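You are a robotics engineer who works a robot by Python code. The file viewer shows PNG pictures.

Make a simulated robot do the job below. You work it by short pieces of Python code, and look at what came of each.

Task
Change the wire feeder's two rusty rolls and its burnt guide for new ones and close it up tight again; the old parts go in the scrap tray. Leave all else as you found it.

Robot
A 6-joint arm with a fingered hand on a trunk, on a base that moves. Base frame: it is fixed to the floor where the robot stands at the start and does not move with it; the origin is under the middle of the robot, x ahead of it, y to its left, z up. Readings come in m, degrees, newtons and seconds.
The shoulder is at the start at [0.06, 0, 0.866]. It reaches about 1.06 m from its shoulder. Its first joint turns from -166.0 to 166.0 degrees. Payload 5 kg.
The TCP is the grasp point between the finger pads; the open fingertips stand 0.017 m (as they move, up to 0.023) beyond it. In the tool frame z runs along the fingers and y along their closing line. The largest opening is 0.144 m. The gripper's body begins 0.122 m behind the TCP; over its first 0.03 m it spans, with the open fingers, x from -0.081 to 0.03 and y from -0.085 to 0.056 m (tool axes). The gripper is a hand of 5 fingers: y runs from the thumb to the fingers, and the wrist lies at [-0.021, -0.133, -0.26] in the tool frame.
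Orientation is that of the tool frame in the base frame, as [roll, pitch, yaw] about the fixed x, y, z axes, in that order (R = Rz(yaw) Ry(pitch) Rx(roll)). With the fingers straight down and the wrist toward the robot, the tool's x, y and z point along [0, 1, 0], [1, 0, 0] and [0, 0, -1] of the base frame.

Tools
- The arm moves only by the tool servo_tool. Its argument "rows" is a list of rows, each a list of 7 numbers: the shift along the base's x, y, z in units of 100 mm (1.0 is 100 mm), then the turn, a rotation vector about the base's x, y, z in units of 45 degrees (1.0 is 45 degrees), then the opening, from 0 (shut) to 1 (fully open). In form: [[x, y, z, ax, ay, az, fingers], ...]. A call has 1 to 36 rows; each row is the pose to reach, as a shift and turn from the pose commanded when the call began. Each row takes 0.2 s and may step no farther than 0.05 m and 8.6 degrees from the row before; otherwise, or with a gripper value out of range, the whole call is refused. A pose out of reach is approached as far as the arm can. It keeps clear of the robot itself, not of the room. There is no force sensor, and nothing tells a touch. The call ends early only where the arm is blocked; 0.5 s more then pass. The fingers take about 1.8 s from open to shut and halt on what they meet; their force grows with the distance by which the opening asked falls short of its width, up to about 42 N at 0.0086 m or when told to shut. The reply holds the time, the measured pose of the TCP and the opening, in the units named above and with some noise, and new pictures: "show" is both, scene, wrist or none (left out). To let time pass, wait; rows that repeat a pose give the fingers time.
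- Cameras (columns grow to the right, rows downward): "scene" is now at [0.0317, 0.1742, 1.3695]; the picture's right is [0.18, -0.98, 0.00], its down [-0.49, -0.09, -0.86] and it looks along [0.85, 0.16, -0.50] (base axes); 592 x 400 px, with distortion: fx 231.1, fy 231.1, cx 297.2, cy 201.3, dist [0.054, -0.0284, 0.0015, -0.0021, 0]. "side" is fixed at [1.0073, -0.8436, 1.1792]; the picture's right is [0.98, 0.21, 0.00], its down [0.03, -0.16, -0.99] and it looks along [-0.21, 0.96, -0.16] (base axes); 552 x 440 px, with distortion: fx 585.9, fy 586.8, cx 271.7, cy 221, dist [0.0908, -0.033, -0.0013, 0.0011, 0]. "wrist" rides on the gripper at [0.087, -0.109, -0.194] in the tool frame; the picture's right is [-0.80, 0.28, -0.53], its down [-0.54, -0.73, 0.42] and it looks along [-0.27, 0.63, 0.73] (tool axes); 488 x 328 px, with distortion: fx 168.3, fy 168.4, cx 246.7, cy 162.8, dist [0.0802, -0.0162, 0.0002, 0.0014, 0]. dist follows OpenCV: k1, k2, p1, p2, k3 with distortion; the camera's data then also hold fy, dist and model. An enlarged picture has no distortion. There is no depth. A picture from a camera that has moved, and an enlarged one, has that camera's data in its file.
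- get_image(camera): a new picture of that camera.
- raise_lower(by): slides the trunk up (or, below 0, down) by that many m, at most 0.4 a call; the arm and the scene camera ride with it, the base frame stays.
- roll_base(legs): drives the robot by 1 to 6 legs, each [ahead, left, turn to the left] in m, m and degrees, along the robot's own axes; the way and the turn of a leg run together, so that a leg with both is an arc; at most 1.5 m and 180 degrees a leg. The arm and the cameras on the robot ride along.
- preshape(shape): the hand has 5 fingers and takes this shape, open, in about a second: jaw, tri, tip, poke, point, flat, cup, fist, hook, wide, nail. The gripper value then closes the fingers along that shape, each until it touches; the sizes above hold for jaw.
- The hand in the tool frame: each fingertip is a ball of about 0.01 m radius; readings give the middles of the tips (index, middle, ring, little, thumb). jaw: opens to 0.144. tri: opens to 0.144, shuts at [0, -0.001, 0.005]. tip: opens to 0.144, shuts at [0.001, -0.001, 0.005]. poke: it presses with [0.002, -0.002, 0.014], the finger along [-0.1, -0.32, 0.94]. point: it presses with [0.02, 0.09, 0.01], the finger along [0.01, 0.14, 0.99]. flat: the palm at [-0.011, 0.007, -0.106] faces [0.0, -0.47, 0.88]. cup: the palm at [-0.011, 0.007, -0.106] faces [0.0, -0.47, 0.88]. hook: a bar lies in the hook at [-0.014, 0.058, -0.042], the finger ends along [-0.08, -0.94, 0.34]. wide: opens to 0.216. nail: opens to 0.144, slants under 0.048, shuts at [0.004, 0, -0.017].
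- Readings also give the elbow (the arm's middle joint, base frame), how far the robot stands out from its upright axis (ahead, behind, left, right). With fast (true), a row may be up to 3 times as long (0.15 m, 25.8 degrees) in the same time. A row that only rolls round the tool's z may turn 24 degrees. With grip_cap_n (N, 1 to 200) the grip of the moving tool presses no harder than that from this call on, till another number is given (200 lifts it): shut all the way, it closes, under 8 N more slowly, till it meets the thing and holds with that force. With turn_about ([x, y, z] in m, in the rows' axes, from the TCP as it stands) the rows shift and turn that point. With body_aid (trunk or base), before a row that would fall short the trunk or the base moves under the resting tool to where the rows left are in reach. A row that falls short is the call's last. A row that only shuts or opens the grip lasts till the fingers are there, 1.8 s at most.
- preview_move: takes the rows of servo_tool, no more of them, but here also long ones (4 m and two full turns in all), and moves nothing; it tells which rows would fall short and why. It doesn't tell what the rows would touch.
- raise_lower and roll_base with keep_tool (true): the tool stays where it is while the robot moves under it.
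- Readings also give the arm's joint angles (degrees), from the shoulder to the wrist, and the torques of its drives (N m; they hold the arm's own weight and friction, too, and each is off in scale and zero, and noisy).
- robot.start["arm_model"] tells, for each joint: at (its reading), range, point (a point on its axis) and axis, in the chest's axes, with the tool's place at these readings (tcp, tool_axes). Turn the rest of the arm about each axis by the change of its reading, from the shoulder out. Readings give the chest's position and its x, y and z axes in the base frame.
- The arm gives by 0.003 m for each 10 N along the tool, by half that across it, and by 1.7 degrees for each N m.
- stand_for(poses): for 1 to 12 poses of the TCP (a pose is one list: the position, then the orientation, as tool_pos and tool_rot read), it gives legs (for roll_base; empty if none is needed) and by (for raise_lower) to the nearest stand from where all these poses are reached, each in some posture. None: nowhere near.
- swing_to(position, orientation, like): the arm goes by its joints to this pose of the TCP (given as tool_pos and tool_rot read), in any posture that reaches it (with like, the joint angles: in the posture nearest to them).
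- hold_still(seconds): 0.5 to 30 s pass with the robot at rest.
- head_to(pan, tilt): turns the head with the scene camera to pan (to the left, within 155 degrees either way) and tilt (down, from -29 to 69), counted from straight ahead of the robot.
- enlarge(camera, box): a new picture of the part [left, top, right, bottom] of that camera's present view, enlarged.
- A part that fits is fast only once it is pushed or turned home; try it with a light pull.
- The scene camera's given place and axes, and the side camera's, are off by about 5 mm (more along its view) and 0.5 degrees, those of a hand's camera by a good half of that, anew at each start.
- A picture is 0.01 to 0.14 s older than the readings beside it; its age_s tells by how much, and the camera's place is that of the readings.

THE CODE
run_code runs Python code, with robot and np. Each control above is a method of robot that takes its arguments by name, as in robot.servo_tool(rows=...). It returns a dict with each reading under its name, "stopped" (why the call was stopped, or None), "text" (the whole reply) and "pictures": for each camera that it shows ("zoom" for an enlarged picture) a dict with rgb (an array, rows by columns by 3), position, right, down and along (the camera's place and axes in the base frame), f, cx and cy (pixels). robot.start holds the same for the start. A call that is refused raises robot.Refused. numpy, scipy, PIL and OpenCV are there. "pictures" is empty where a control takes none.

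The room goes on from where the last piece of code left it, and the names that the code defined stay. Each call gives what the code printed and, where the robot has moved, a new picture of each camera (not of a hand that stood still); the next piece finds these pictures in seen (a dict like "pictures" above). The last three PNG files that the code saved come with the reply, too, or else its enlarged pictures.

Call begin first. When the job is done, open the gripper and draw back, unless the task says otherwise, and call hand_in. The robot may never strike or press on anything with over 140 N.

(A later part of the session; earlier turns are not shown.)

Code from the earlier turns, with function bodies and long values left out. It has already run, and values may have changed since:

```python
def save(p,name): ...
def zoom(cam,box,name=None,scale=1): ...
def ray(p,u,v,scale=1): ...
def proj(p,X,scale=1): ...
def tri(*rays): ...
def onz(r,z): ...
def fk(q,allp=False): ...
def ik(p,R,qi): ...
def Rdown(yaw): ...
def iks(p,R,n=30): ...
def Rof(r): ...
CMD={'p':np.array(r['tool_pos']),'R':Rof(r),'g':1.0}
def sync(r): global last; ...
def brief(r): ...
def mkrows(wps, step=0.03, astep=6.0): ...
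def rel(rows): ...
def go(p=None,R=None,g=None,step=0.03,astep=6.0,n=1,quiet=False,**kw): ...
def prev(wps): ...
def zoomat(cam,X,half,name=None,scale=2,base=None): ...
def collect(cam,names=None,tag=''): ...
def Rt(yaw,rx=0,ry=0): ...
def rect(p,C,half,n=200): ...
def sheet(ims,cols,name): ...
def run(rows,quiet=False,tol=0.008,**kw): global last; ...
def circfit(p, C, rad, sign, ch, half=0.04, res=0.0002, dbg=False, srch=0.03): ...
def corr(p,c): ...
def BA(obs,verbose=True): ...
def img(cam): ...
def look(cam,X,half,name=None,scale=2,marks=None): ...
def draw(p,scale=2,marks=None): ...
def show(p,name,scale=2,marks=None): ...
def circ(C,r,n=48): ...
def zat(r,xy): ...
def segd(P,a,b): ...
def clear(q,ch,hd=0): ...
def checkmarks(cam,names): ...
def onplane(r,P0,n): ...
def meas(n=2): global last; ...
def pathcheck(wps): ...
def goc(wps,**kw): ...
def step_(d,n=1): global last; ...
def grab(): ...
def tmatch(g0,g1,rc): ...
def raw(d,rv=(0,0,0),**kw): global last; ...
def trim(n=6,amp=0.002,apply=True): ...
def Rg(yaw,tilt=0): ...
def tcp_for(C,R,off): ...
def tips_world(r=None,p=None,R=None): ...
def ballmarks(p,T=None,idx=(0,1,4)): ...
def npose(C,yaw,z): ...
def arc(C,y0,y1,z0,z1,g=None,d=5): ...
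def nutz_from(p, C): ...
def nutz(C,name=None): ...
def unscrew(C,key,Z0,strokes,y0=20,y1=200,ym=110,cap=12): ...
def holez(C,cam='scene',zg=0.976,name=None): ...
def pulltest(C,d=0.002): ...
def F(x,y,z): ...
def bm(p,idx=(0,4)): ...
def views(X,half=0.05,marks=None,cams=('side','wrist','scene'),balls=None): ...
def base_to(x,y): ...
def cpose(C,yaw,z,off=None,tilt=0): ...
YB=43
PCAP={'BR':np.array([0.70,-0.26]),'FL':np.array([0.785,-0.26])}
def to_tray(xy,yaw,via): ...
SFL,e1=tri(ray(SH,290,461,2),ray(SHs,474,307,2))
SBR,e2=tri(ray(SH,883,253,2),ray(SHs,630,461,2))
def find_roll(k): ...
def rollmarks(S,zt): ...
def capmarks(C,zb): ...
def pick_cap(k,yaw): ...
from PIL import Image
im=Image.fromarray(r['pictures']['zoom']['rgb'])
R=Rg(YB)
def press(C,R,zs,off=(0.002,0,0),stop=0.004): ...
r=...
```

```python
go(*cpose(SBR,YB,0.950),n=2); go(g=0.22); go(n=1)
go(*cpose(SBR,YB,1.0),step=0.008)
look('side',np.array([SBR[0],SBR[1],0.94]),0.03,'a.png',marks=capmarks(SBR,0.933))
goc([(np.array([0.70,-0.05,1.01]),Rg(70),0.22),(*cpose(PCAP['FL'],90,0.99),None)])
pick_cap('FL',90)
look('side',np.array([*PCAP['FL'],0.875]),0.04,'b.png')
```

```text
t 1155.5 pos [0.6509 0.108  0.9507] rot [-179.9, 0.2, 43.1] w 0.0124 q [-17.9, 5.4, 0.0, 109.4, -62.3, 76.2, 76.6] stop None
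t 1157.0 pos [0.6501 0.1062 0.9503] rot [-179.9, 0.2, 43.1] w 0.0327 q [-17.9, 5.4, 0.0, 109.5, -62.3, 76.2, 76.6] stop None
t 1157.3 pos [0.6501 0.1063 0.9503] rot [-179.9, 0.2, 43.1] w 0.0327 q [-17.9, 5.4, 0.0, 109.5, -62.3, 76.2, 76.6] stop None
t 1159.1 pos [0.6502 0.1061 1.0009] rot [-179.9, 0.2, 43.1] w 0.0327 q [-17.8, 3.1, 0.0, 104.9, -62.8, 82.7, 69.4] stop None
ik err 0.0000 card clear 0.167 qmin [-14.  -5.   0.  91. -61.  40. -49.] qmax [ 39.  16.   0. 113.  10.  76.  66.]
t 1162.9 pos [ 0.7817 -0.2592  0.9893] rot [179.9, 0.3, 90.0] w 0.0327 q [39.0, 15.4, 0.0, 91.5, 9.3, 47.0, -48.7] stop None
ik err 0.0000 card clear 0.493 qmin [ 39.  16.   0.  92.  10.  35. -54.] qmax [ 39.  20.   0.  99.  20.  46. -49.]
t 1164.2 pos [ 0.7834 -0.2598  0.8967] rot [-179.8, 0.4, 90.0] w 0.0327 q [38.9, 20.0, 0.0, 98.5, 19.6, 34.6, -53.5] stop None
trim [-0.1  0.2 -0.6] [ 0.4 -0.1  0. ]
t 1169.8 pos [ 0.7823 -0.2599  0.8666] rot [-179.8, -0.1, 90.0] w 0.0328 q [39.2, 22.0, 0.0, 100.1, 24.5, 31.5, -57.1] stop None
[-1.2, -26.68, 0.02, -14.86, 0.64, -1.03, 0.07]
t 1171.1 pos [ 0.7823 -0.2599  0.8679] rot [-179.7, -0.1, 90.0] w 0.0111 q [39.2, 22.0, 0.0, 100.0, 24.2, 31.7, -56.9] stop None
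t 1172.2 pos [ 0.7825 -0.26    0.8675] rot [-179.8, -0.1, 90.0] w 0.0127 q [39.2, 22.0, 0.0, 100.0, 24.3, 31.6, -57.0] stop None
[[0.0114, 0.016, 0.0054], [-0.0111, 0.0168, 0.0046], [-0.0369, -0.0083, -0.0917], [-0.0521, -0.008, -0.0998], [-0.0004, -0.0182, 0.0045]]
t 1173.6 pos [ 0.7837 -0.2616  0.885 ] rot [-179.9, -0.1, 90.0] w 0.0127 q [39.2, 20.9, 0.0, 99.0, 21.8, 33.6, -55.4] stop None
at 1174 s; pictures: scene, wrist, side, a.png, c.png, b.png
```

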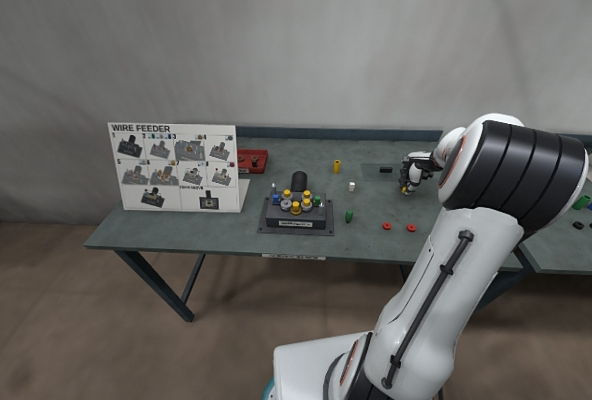

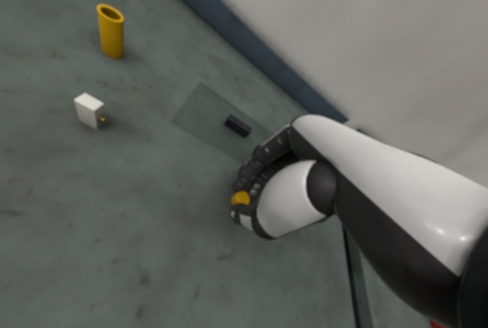

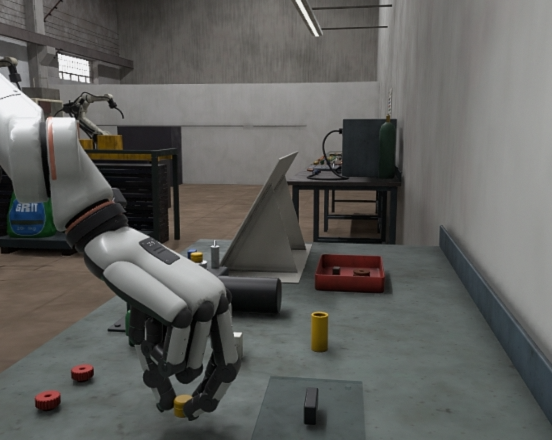

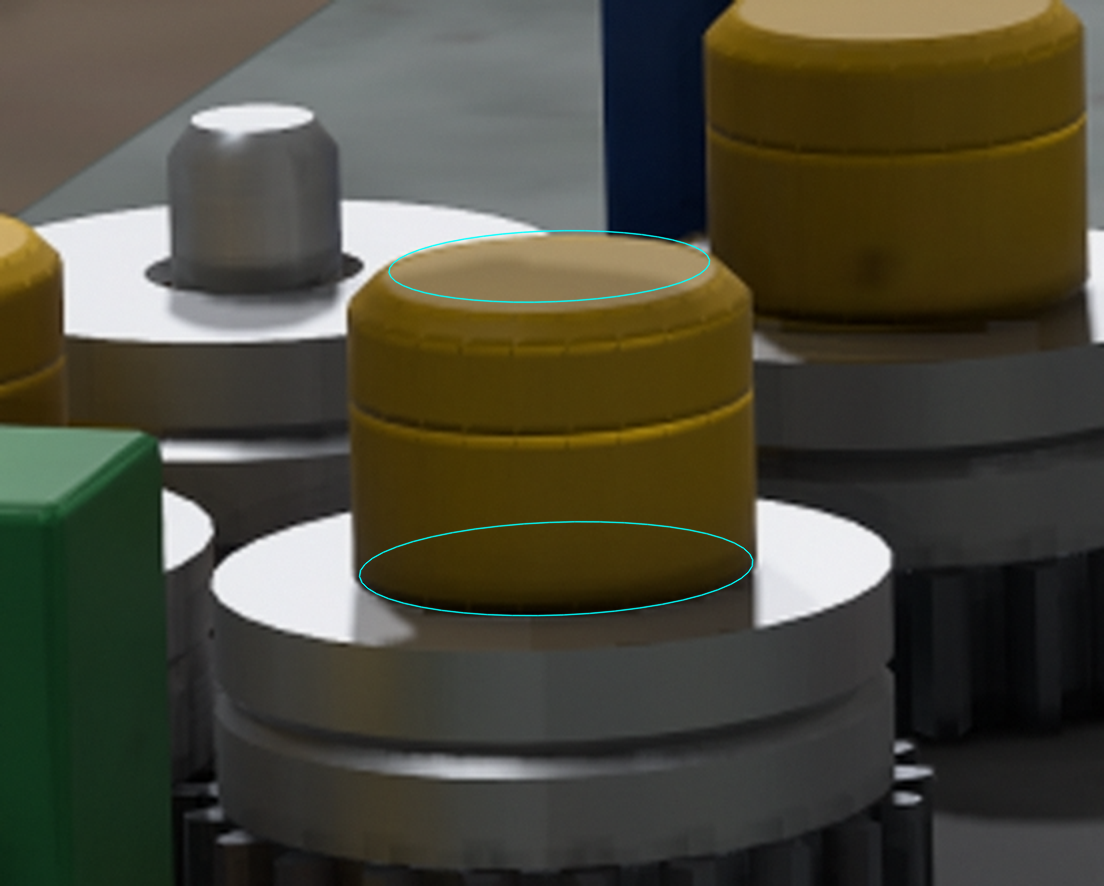

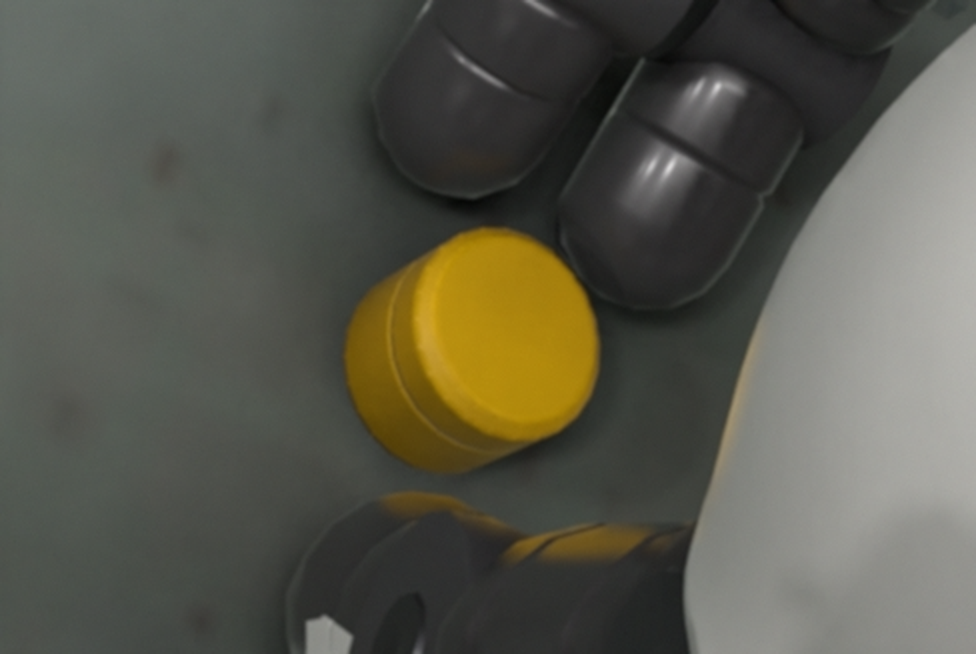

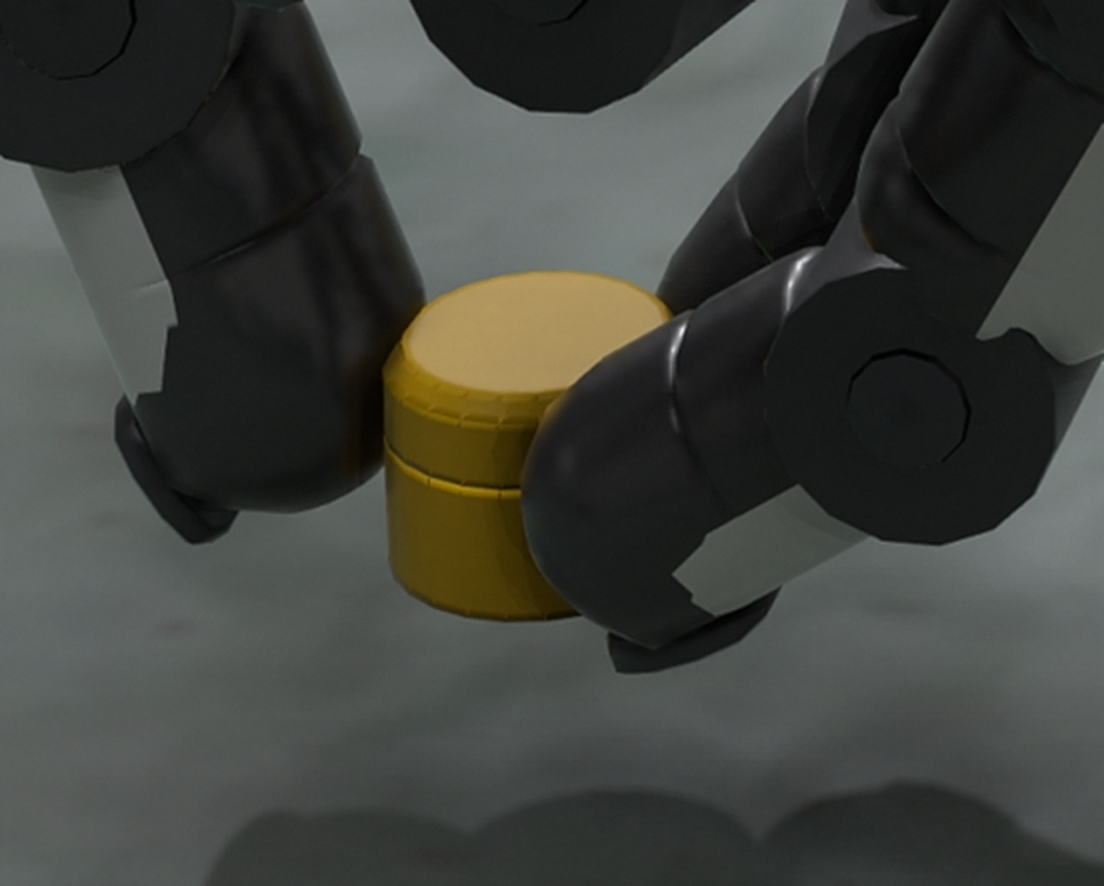

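```python
YF=223
go(*cpose(PCAP['FL'],90,1.0),step=0.02)
goc([(np.array([0.66,0.03,1.01]),Rg(155),None),(*cpose(SFL,YF,1.0),None),(*cpose(SFL,YF,0.975),None)])
trim()
go(*cpose(SFL,YF,0.963),step=0.004,n=2)
views(np.array([SFL[0],SFL[1],0.947]),0.045,capmarks(SFL,0.946),('side','scene'))
```

```text
t 1175.3 pos [ 0.7823 -0.2598  0.9991] rot [-179.8, -0.1, 90.0] w 0.0127 q [39.1, 15.2, 0.0, 90.0, 8.5, 49.2, -48.5] stop None
ik err 0.0000 card clear 0.128 qmin [  -0.    4.    0.   81.   -7.   51. -159.] qmax [ 38.  23.   0. 103.  19. 118. -56.]
t 1181.8 pos [0.6095 0.1704 0.9752] rot [-179.8, -0.4, -137.0] w 0.0128 q [0.1, 22.7, 0.0, 83.1, -5.7, 114.1, -159.0] stop None
trim [-0.1  0.5  0.3] [ 0.44 -0.18  0.02]
t 1186.8 pos [0.6107 0.1694 0.963 ] rot [-179.9, 0.2, -137.1] w 0.0117 q [0.3, 22.9, 0.0, 84.8, -4.1, 111.5, -159.1] stop None
at 1187 s; pictures: scene, wrist, side, a.png, b.png
```

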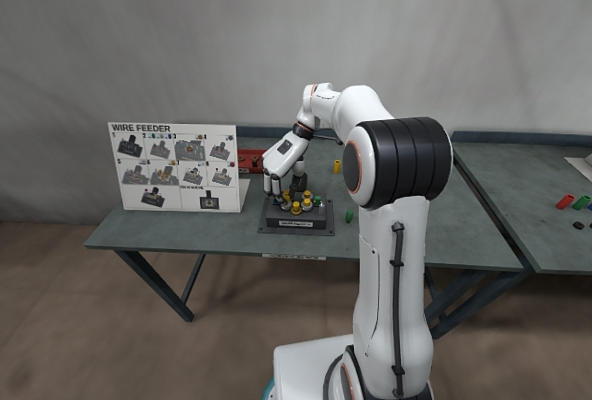

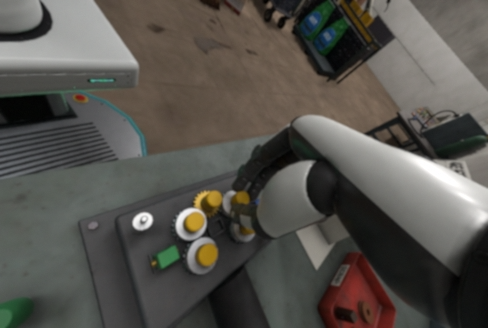

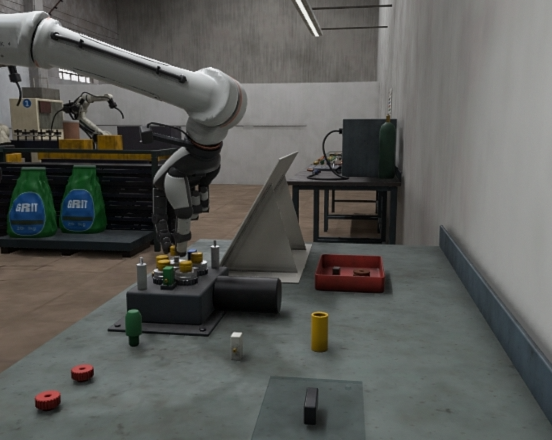

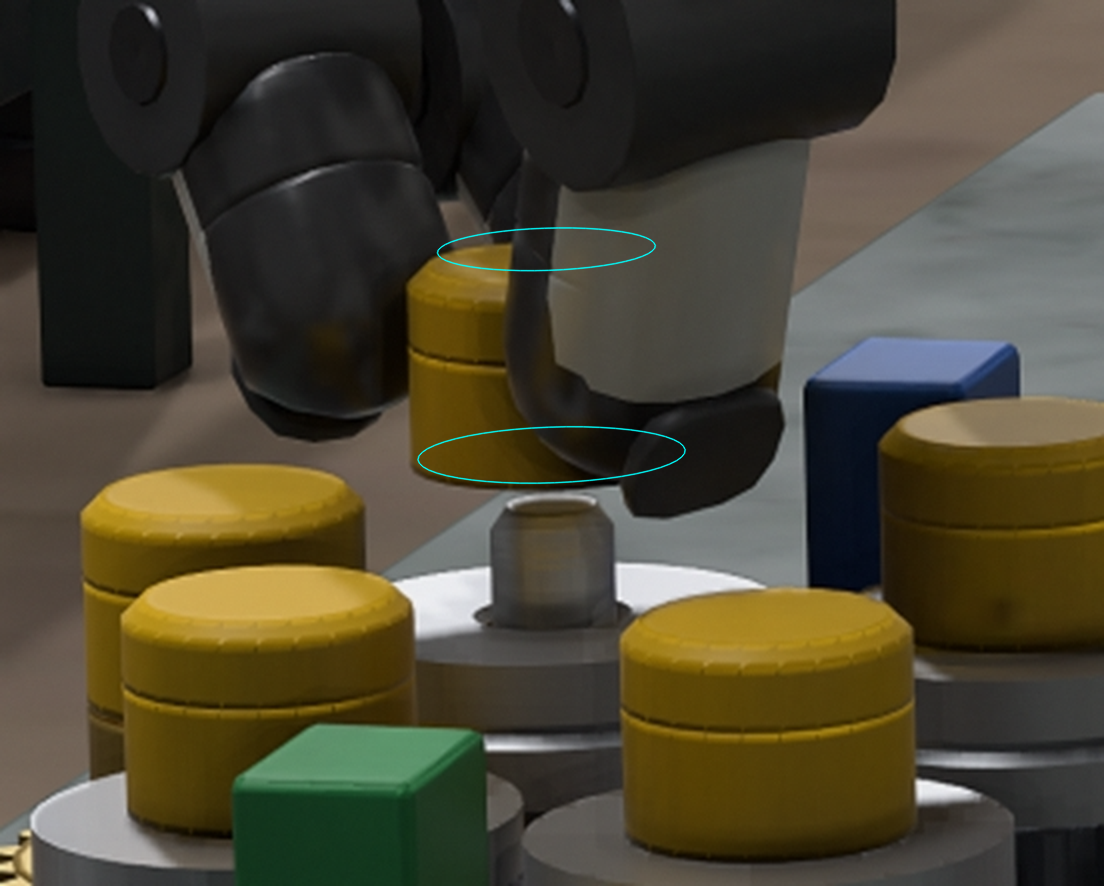

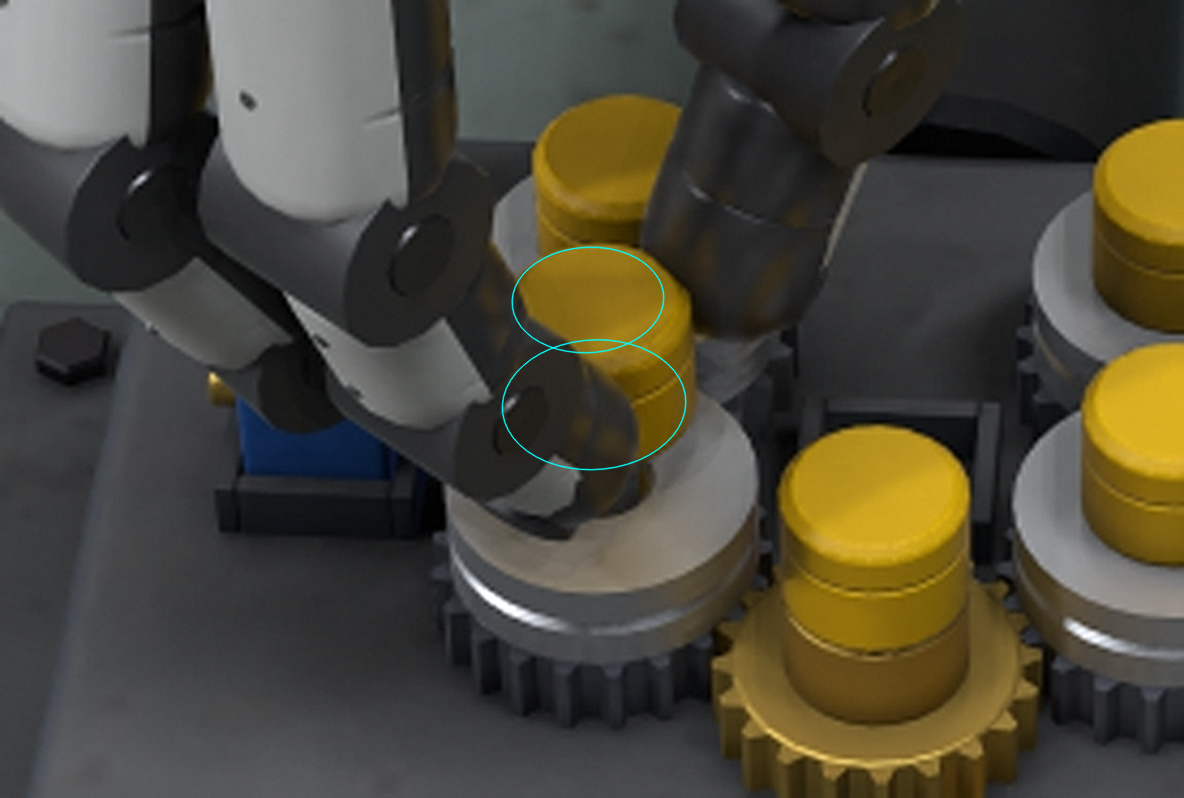

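```python
for z in (0.960,0.958,0.956,0.954,0.952,0.9505,0.949):
    r=go(*cpose(SFL,YF,z),step=0.004,n=2,quiet=True,grip_cap_n=12)
    e=np.array(r['tool_pos'])-CMD['p']
    print('z %.4f'%z,(e*1e3).round(1),r['joint torques'],r['grip_width'])
    if e[2]>0.003: break
views(np.array([SFL[0],SFL[1],0.942]),0.045,capmarks(SFL,0.933),('side','scene'))
```

```text
z 0.9600 [ 0.9  0.2 -0.5] [-1.12, -26.22, 0.02, -13.58, 1.85, 2.0, 0.23] 0.0116
z 0.9580 [0.  0.2 0.1] [-0.52, -26.03, 0.2, -14.02, 1.65, 2.04, 0.16] 0.0115
z 0.9560 [-0.4 -0.8  0.4] [-0.09, -25.77, 0.19, -13.0, 1.41, 1.87, 0.2] 0.0105
z 0.9540 [-1.4 -0.2 -0.1] [-0.26, -25.89, 0.1, -13.37, 1.47, 1.86, 0.22] 0.0104
z 0.9520 [-0.5  0.3 -1. ] [0.25, -26.84, -0.14, -13.87, 1.51, 1.75, 0.24] 0.0102
z 0.9505 [-0.2  0.8 -1. ] [-0.21, -26.42, 0.33, -13.75, 1.78, 1.97, 0.26] 0.0102
z 0.9490 [ 0.5  1.1 -0.1] [-0.22, -25.49, 0.23, -13.25, 1.53, 1.72, 0.19] 0.0102
at 1192 s; pictures: scene, wrist, side, a.png, b.png
```

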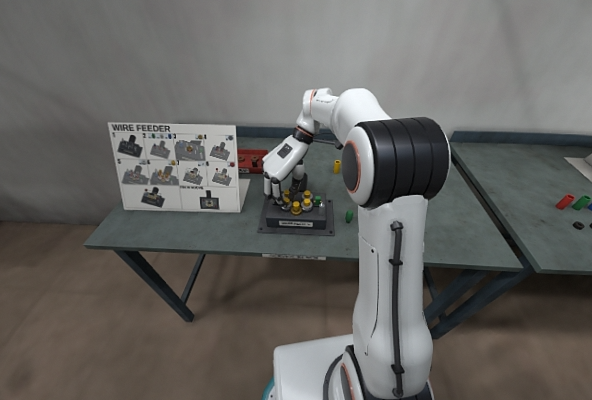

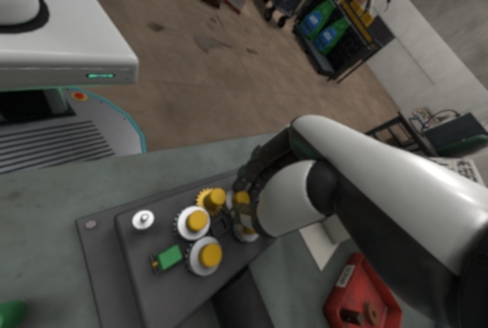

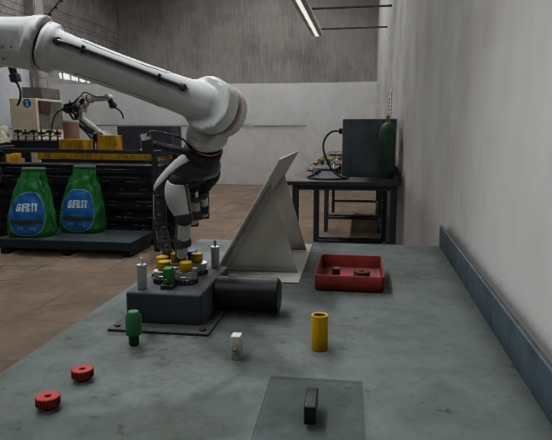

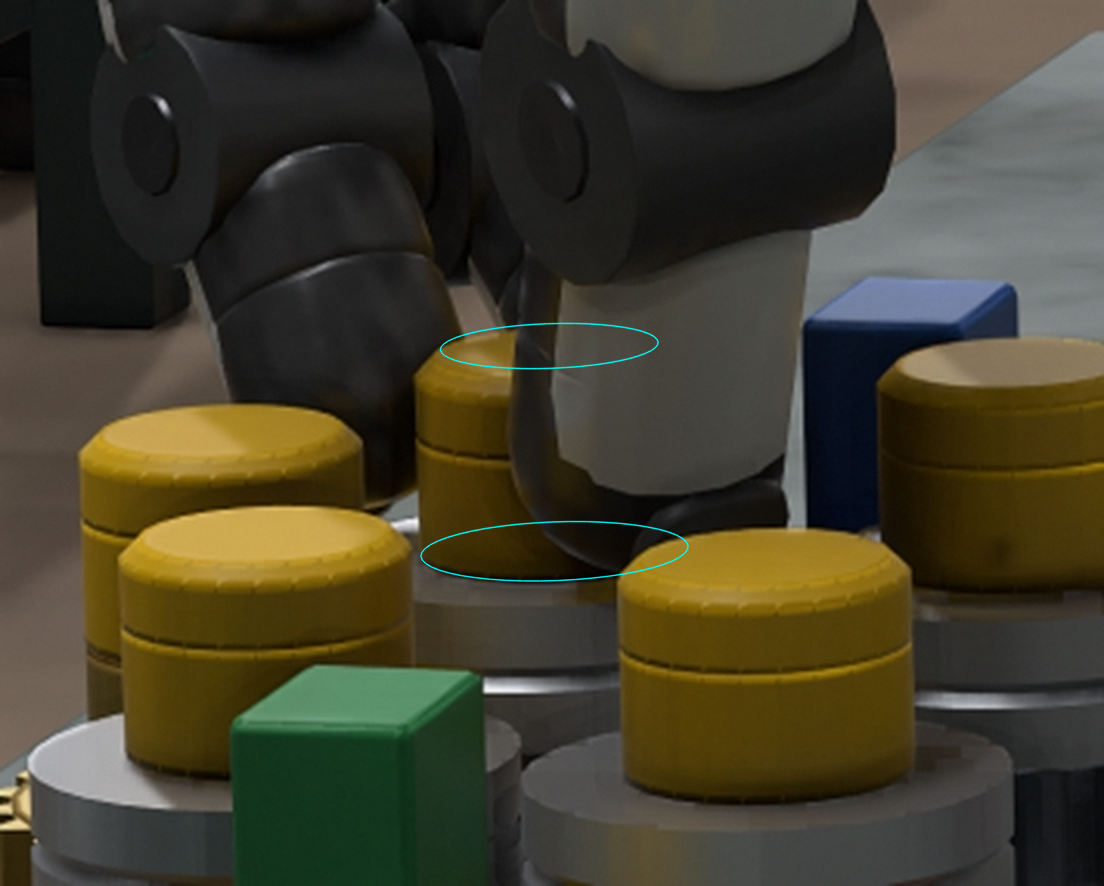

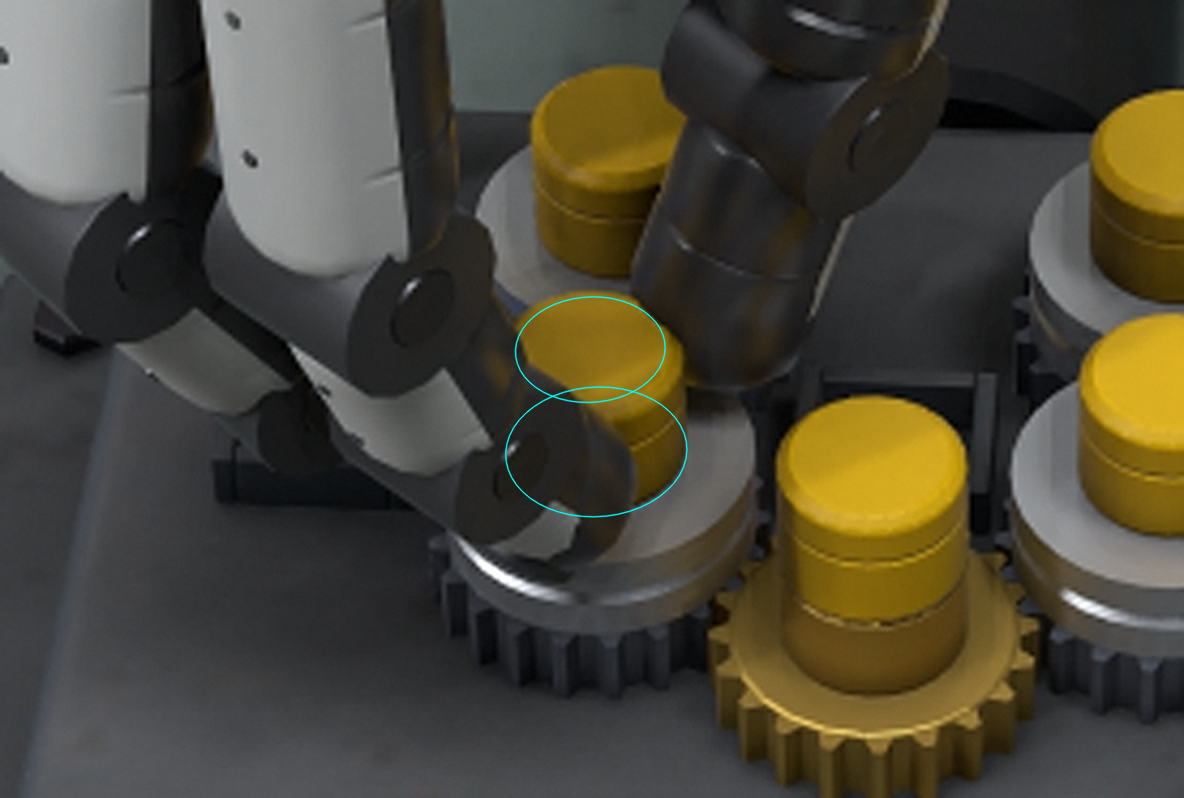

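```python
go(*cpose(SFL,YF,0.9505),quiet=True); go(g=0.19); go(n=1,quiet=True)
go(*cpose(SFL,YF,0.98),step=0.005)
r=go(g=0.0,grip_cap_n=7); r=go(n=2,quiet=True)
R=Rg(YF)
press(SFL,R,[0.970,0.966,0.963,0.961,0.959,0.9575],stop=0.0055)
look('side',np.array([SFL[0],SFL[1],0.942]),0.04,'a.png',marks=capmarks(SFL,0.933))
go(*cpose(SFL,YF,0.975),step=0.005)
go(g=0.19); go(*cpose(SFL,YF,0.951),step=0.004,n=2)
r=go(g=0.0,grip_cap_n=14); r=go(n=3); print(r['fingertips'],r['joint torques'])
pB=look('side',np.array([SFL[0],SFL[1],0.942]),0.04,'b.png',marks=capmarks(SFL,0.933))
for dz in (0.001,0.002):
    r=go(*cpose(SFL,YF,0.951+dz),n=2); print(r['joint torques'])
pC=look('side',np.array([SFL[0],SFL[1],0.942]),0.04,'c.png',marks=capmarks(SFL,0.933))
```

```text
t 1193.7 pos [0.6104 0.1707 0.9493] rot [-179.9, 0.2, -137.1] w 0.0289 q [0.2, 23.4, 0.0, 85.9, -3.1, 109.5, -158.9] stop None
t 1195.7 pos [0.6102 0.17   0.9797] rot [-179.9, 0.2, -137.2] w 0.0289 q [0.3, 22.2, 0.0, 83.3, -5.3, 114.0, -159.3] stop None
t 1197.4 pos [0.6102 0.1701 0.9793] rot [-179.9, 0.2, -137.1] w 0.0 q [0.2, 22.2, 0.0, 83.3, -5.3, 114.0, -159.2] stop None
z 0.9700 [-0.7  1.  -0.6] [-0.78, -26.84, 0.05, -13.69, 1.89, 2.03, 0.15] 0.0
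z 0.9660 [-0.1  0.5 -0.4] [-0.19, -25.68, -0.23, -14.22, 1.75, 1.99, 0.23] 0.0
z 0.9630 [-0.1 -0.1  1.2] [-0.37, -25.92, -0.38, -13.02, 1.42, 1.16, 0.14] 0.0
z 0.9610 [0.6 0.8 2.5] [-0.86, -23.83, -0.09, -12.32, 1.01, 1.04, 0.13] 0.0
z 0.9590 [-0.2  1.6  5.1] [-0.1, -22.62, -0.11, -10.74, 0.45, 0.48, 0.04] 0.0
z 0.9575 [-0.3  1.7  6.1] [0.03, -21.18, 0.11, -10.27, 0.3, 0.09, -0.02] 0.0
t 1205.0 pos [0.6102 0.1698 0.9742] rot [-180.0, 0.2, -137.3] w 0.0 q [0.4, 22.4, 0.0, 83.7, -5.0, 113.3, -159.3] stop None
t 1206.2 pos [0.6101 0.17   0.974 ] rot [-180.0, 0.2, -137.2] w 0.0265 q [0.4, 22.5, 0.0, 83.7, -5.0, 113.4, -159.3] stop None
t 1207.9 pos [0.6103 0.1695 0.95  ] rot [-180.0, 0.2, -137.3] w 0.0265 q [0.3, 23.4, 0.0, 85.7, -3.2, 109.7, -159.0] stop None
t 1209.0 pos [0.6106 0.1693 0.9498] rot [-180.0, 0.2, -137.2] w 0.0132 q [0.3, 23.4, 0.0, 85.7, -3.2, 109.7, -159.0] stop None
t 1210.5 pos [0.6101 0.1699 0.9501] rot [-180.0, 0.2, -137.3] w 0.0112 q [0.3, 23.3, 0.0, 85.9, -3.1, 109.5, -158.9] stop None
[[0.013, 0.0161, 0.0047], [-0.0119, 0.0152, 0.0054], [-0.0366, -0.0059, -0.0934], [-0.053, -0.0079, -0.1009], [0.0007, -0.0178, 0.0039]] [-2.53, -27.53, 0.0, -13.42, 2.35, 2.76, 0.34]
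t 1211.1 pos [0.61   0.1698 0.9503] rot [-179.9, 0.2, -137.3] w 0.0116 q [0.3, 23.2, 0.0, 85.9, -3.1, 109.5, -158.9] stop None
[-2.18, -28.92, -0.06, -14.39, 2.49, 3.54, 0.39]
t 1211.6 pos [0.61   0.1698 0.9503] rot [-179.9, 0.2, -137.3] w 0.0116 q [0.3, 23.2, 0.0, 85.9, -3.1, 109.5, -158.9] stop None
[-2.31, -28.47, 0.26, -14.25, 2.6, 3.44, 0.45]
at 1212 s; pictures: scene, wrist, side, a.png, b.png, c.png
```

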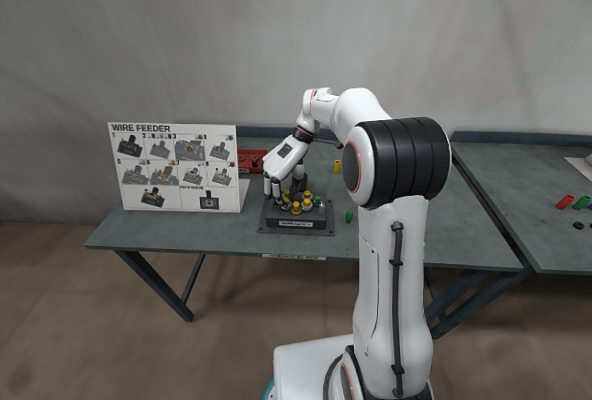

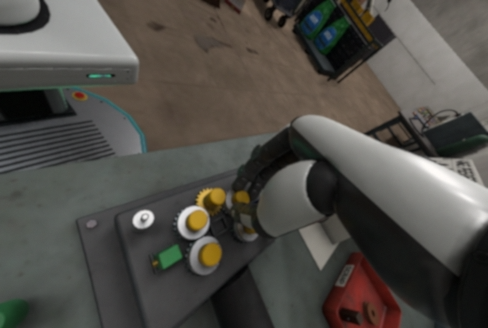

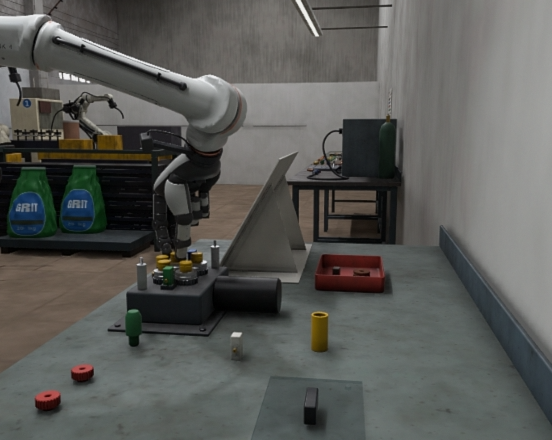

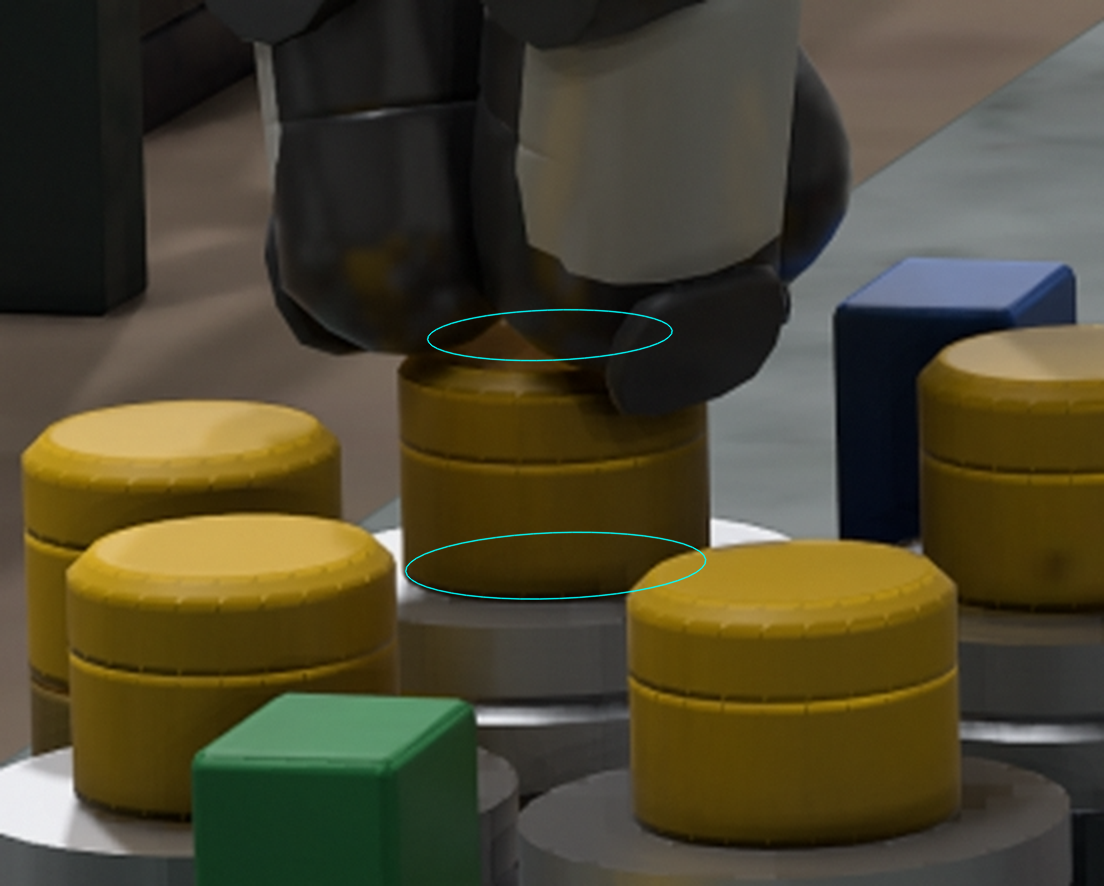

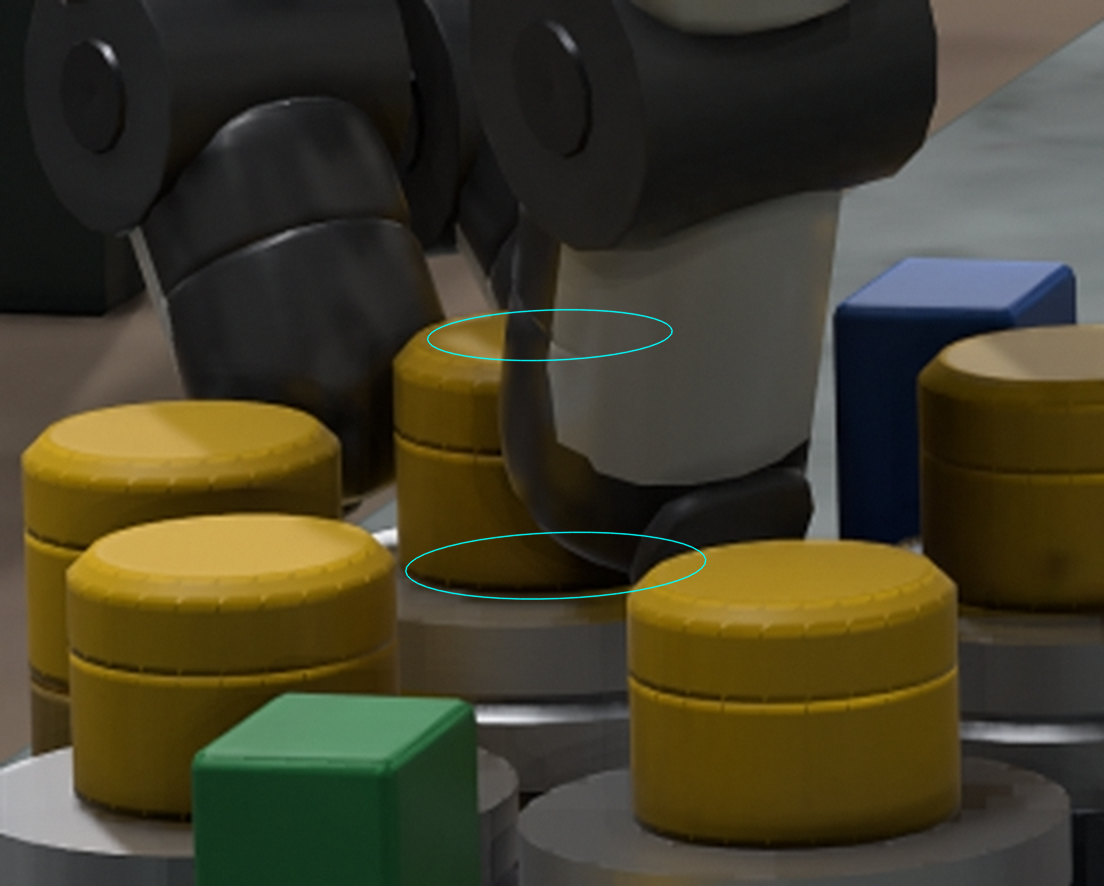

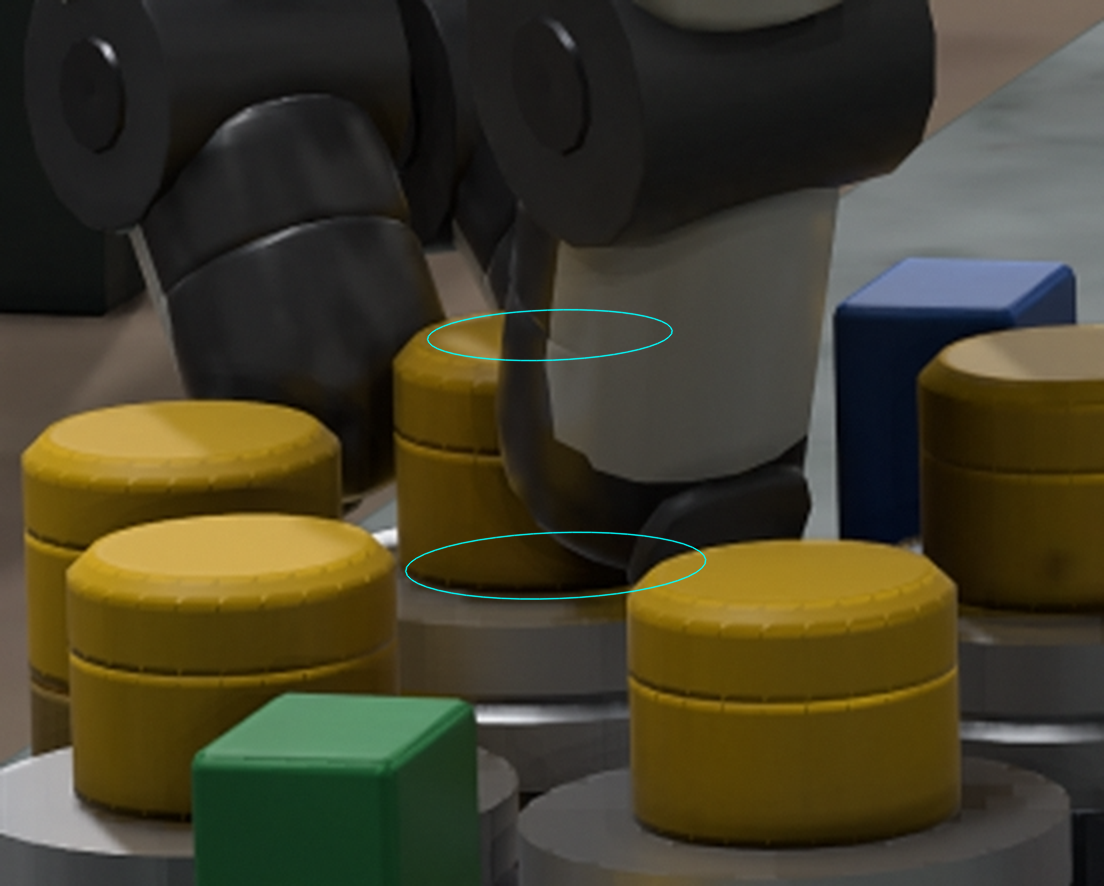

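```python
go(*cpose(SFL,YF,0.9505),n=2,quiet=True); go(g=0.19); go(n=1,quiet=True)
go(*cpose(SFL,YF,0.98),step=0.005)
look('side',np.array([SFL[0],SFL[1],0.942]),0.04,'a.png',marks=capmarks(SFL,0.933))
r=go(g=0.0,grip_cap_n=7); r=go(n=2,quiet=True)
press(SFL,R,[0.968,0.963,0.961,0.959],stop=0.0055)
go(*cpose(SFL,YF,1.01),step=0.008)
look('side',np.array([SFL[0],SFL[1],0.942]),0.04,'b.png',marks=capmarks(SFL,0.933))
goc([(np.array([0.70,0.03,1.02]),Rg(183.2),None),(np.array([0.79,-0.06,1.0]),Rg(183.2),None)])
look('scene',F(0,0,0.94),0.07,'c.png',marks=capmarks(SFL,0.933)+capmarks(SBR,0.933))
```

```text
t 1213.8 pos [0.6089 0.1698 0.9504] rot [-180.0, 0.2, -137.2] w 0.0283 q [0.2, 23.1, 0.0, 86.3, -3.0, 109.4, -158.9] stop None
t 1216.0 pos [0.6096 0.171  0.9805] rot [-180.0, 0.2, -137.2] w 0.0283 q [0.2, 22.2, 0.0, 83.3, -5.3, 114.0, -159.2] stop None
t 1217.7 pos [0.6096 0.1711 0.9803] rot [-180.0, 0.2, -137.2] w 0.0 q [0.2, 22.2, 0.0, 83.3, -5.3, 114.0, -159.2] stop None
z 0.9680 [-0.1  2.2 -0.2] [-0.71, -26.14, 0.35, -13.6, 1.85, 1.89, 0.21] 0.0
z 0.9630 [-0.8  2.2  0.4] [-0.25, -24.55, -0.26, -12.81, 1.05, 1.22, 0.17] 0.0
z 0.9610 [-0.4  1.5  3.1] [0.18, -23.9, 0.25, -12.55, 0.85, 1.2, 0.19] 0.0
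z 0.9590 [-0.4  1.7  5.1] [0.92, -22.54, 0.22, -10.86, 0.1, 0.67, 0.15] 0.0
t 1224.0 pos [0.6081 0.1704 1.0097] rot [-180.0, 0.2, -137.2] w 0.0 q [0.2, 21.3, 0.0, 80.2, -7.8, 118.9, -159.8] stop None
ik err 0.0000 card clear 0.150 qmin [   3.   20.    0.   52.   -6.  104. -156.] qmax [  26.   41.    0.   81.    4.  118. -134.]
t 1227.1 pos [ 0.7882 -0.0592  0.9992] rot [179.6, 0.1, -176.9] w 0.0 q [26.4, 39.9, 0.0, 53.6, -3.3, 117.8, -143.3] stop None
at 1227 s; pictures: scene, wrist, side, a.png, b.png, c.png
```

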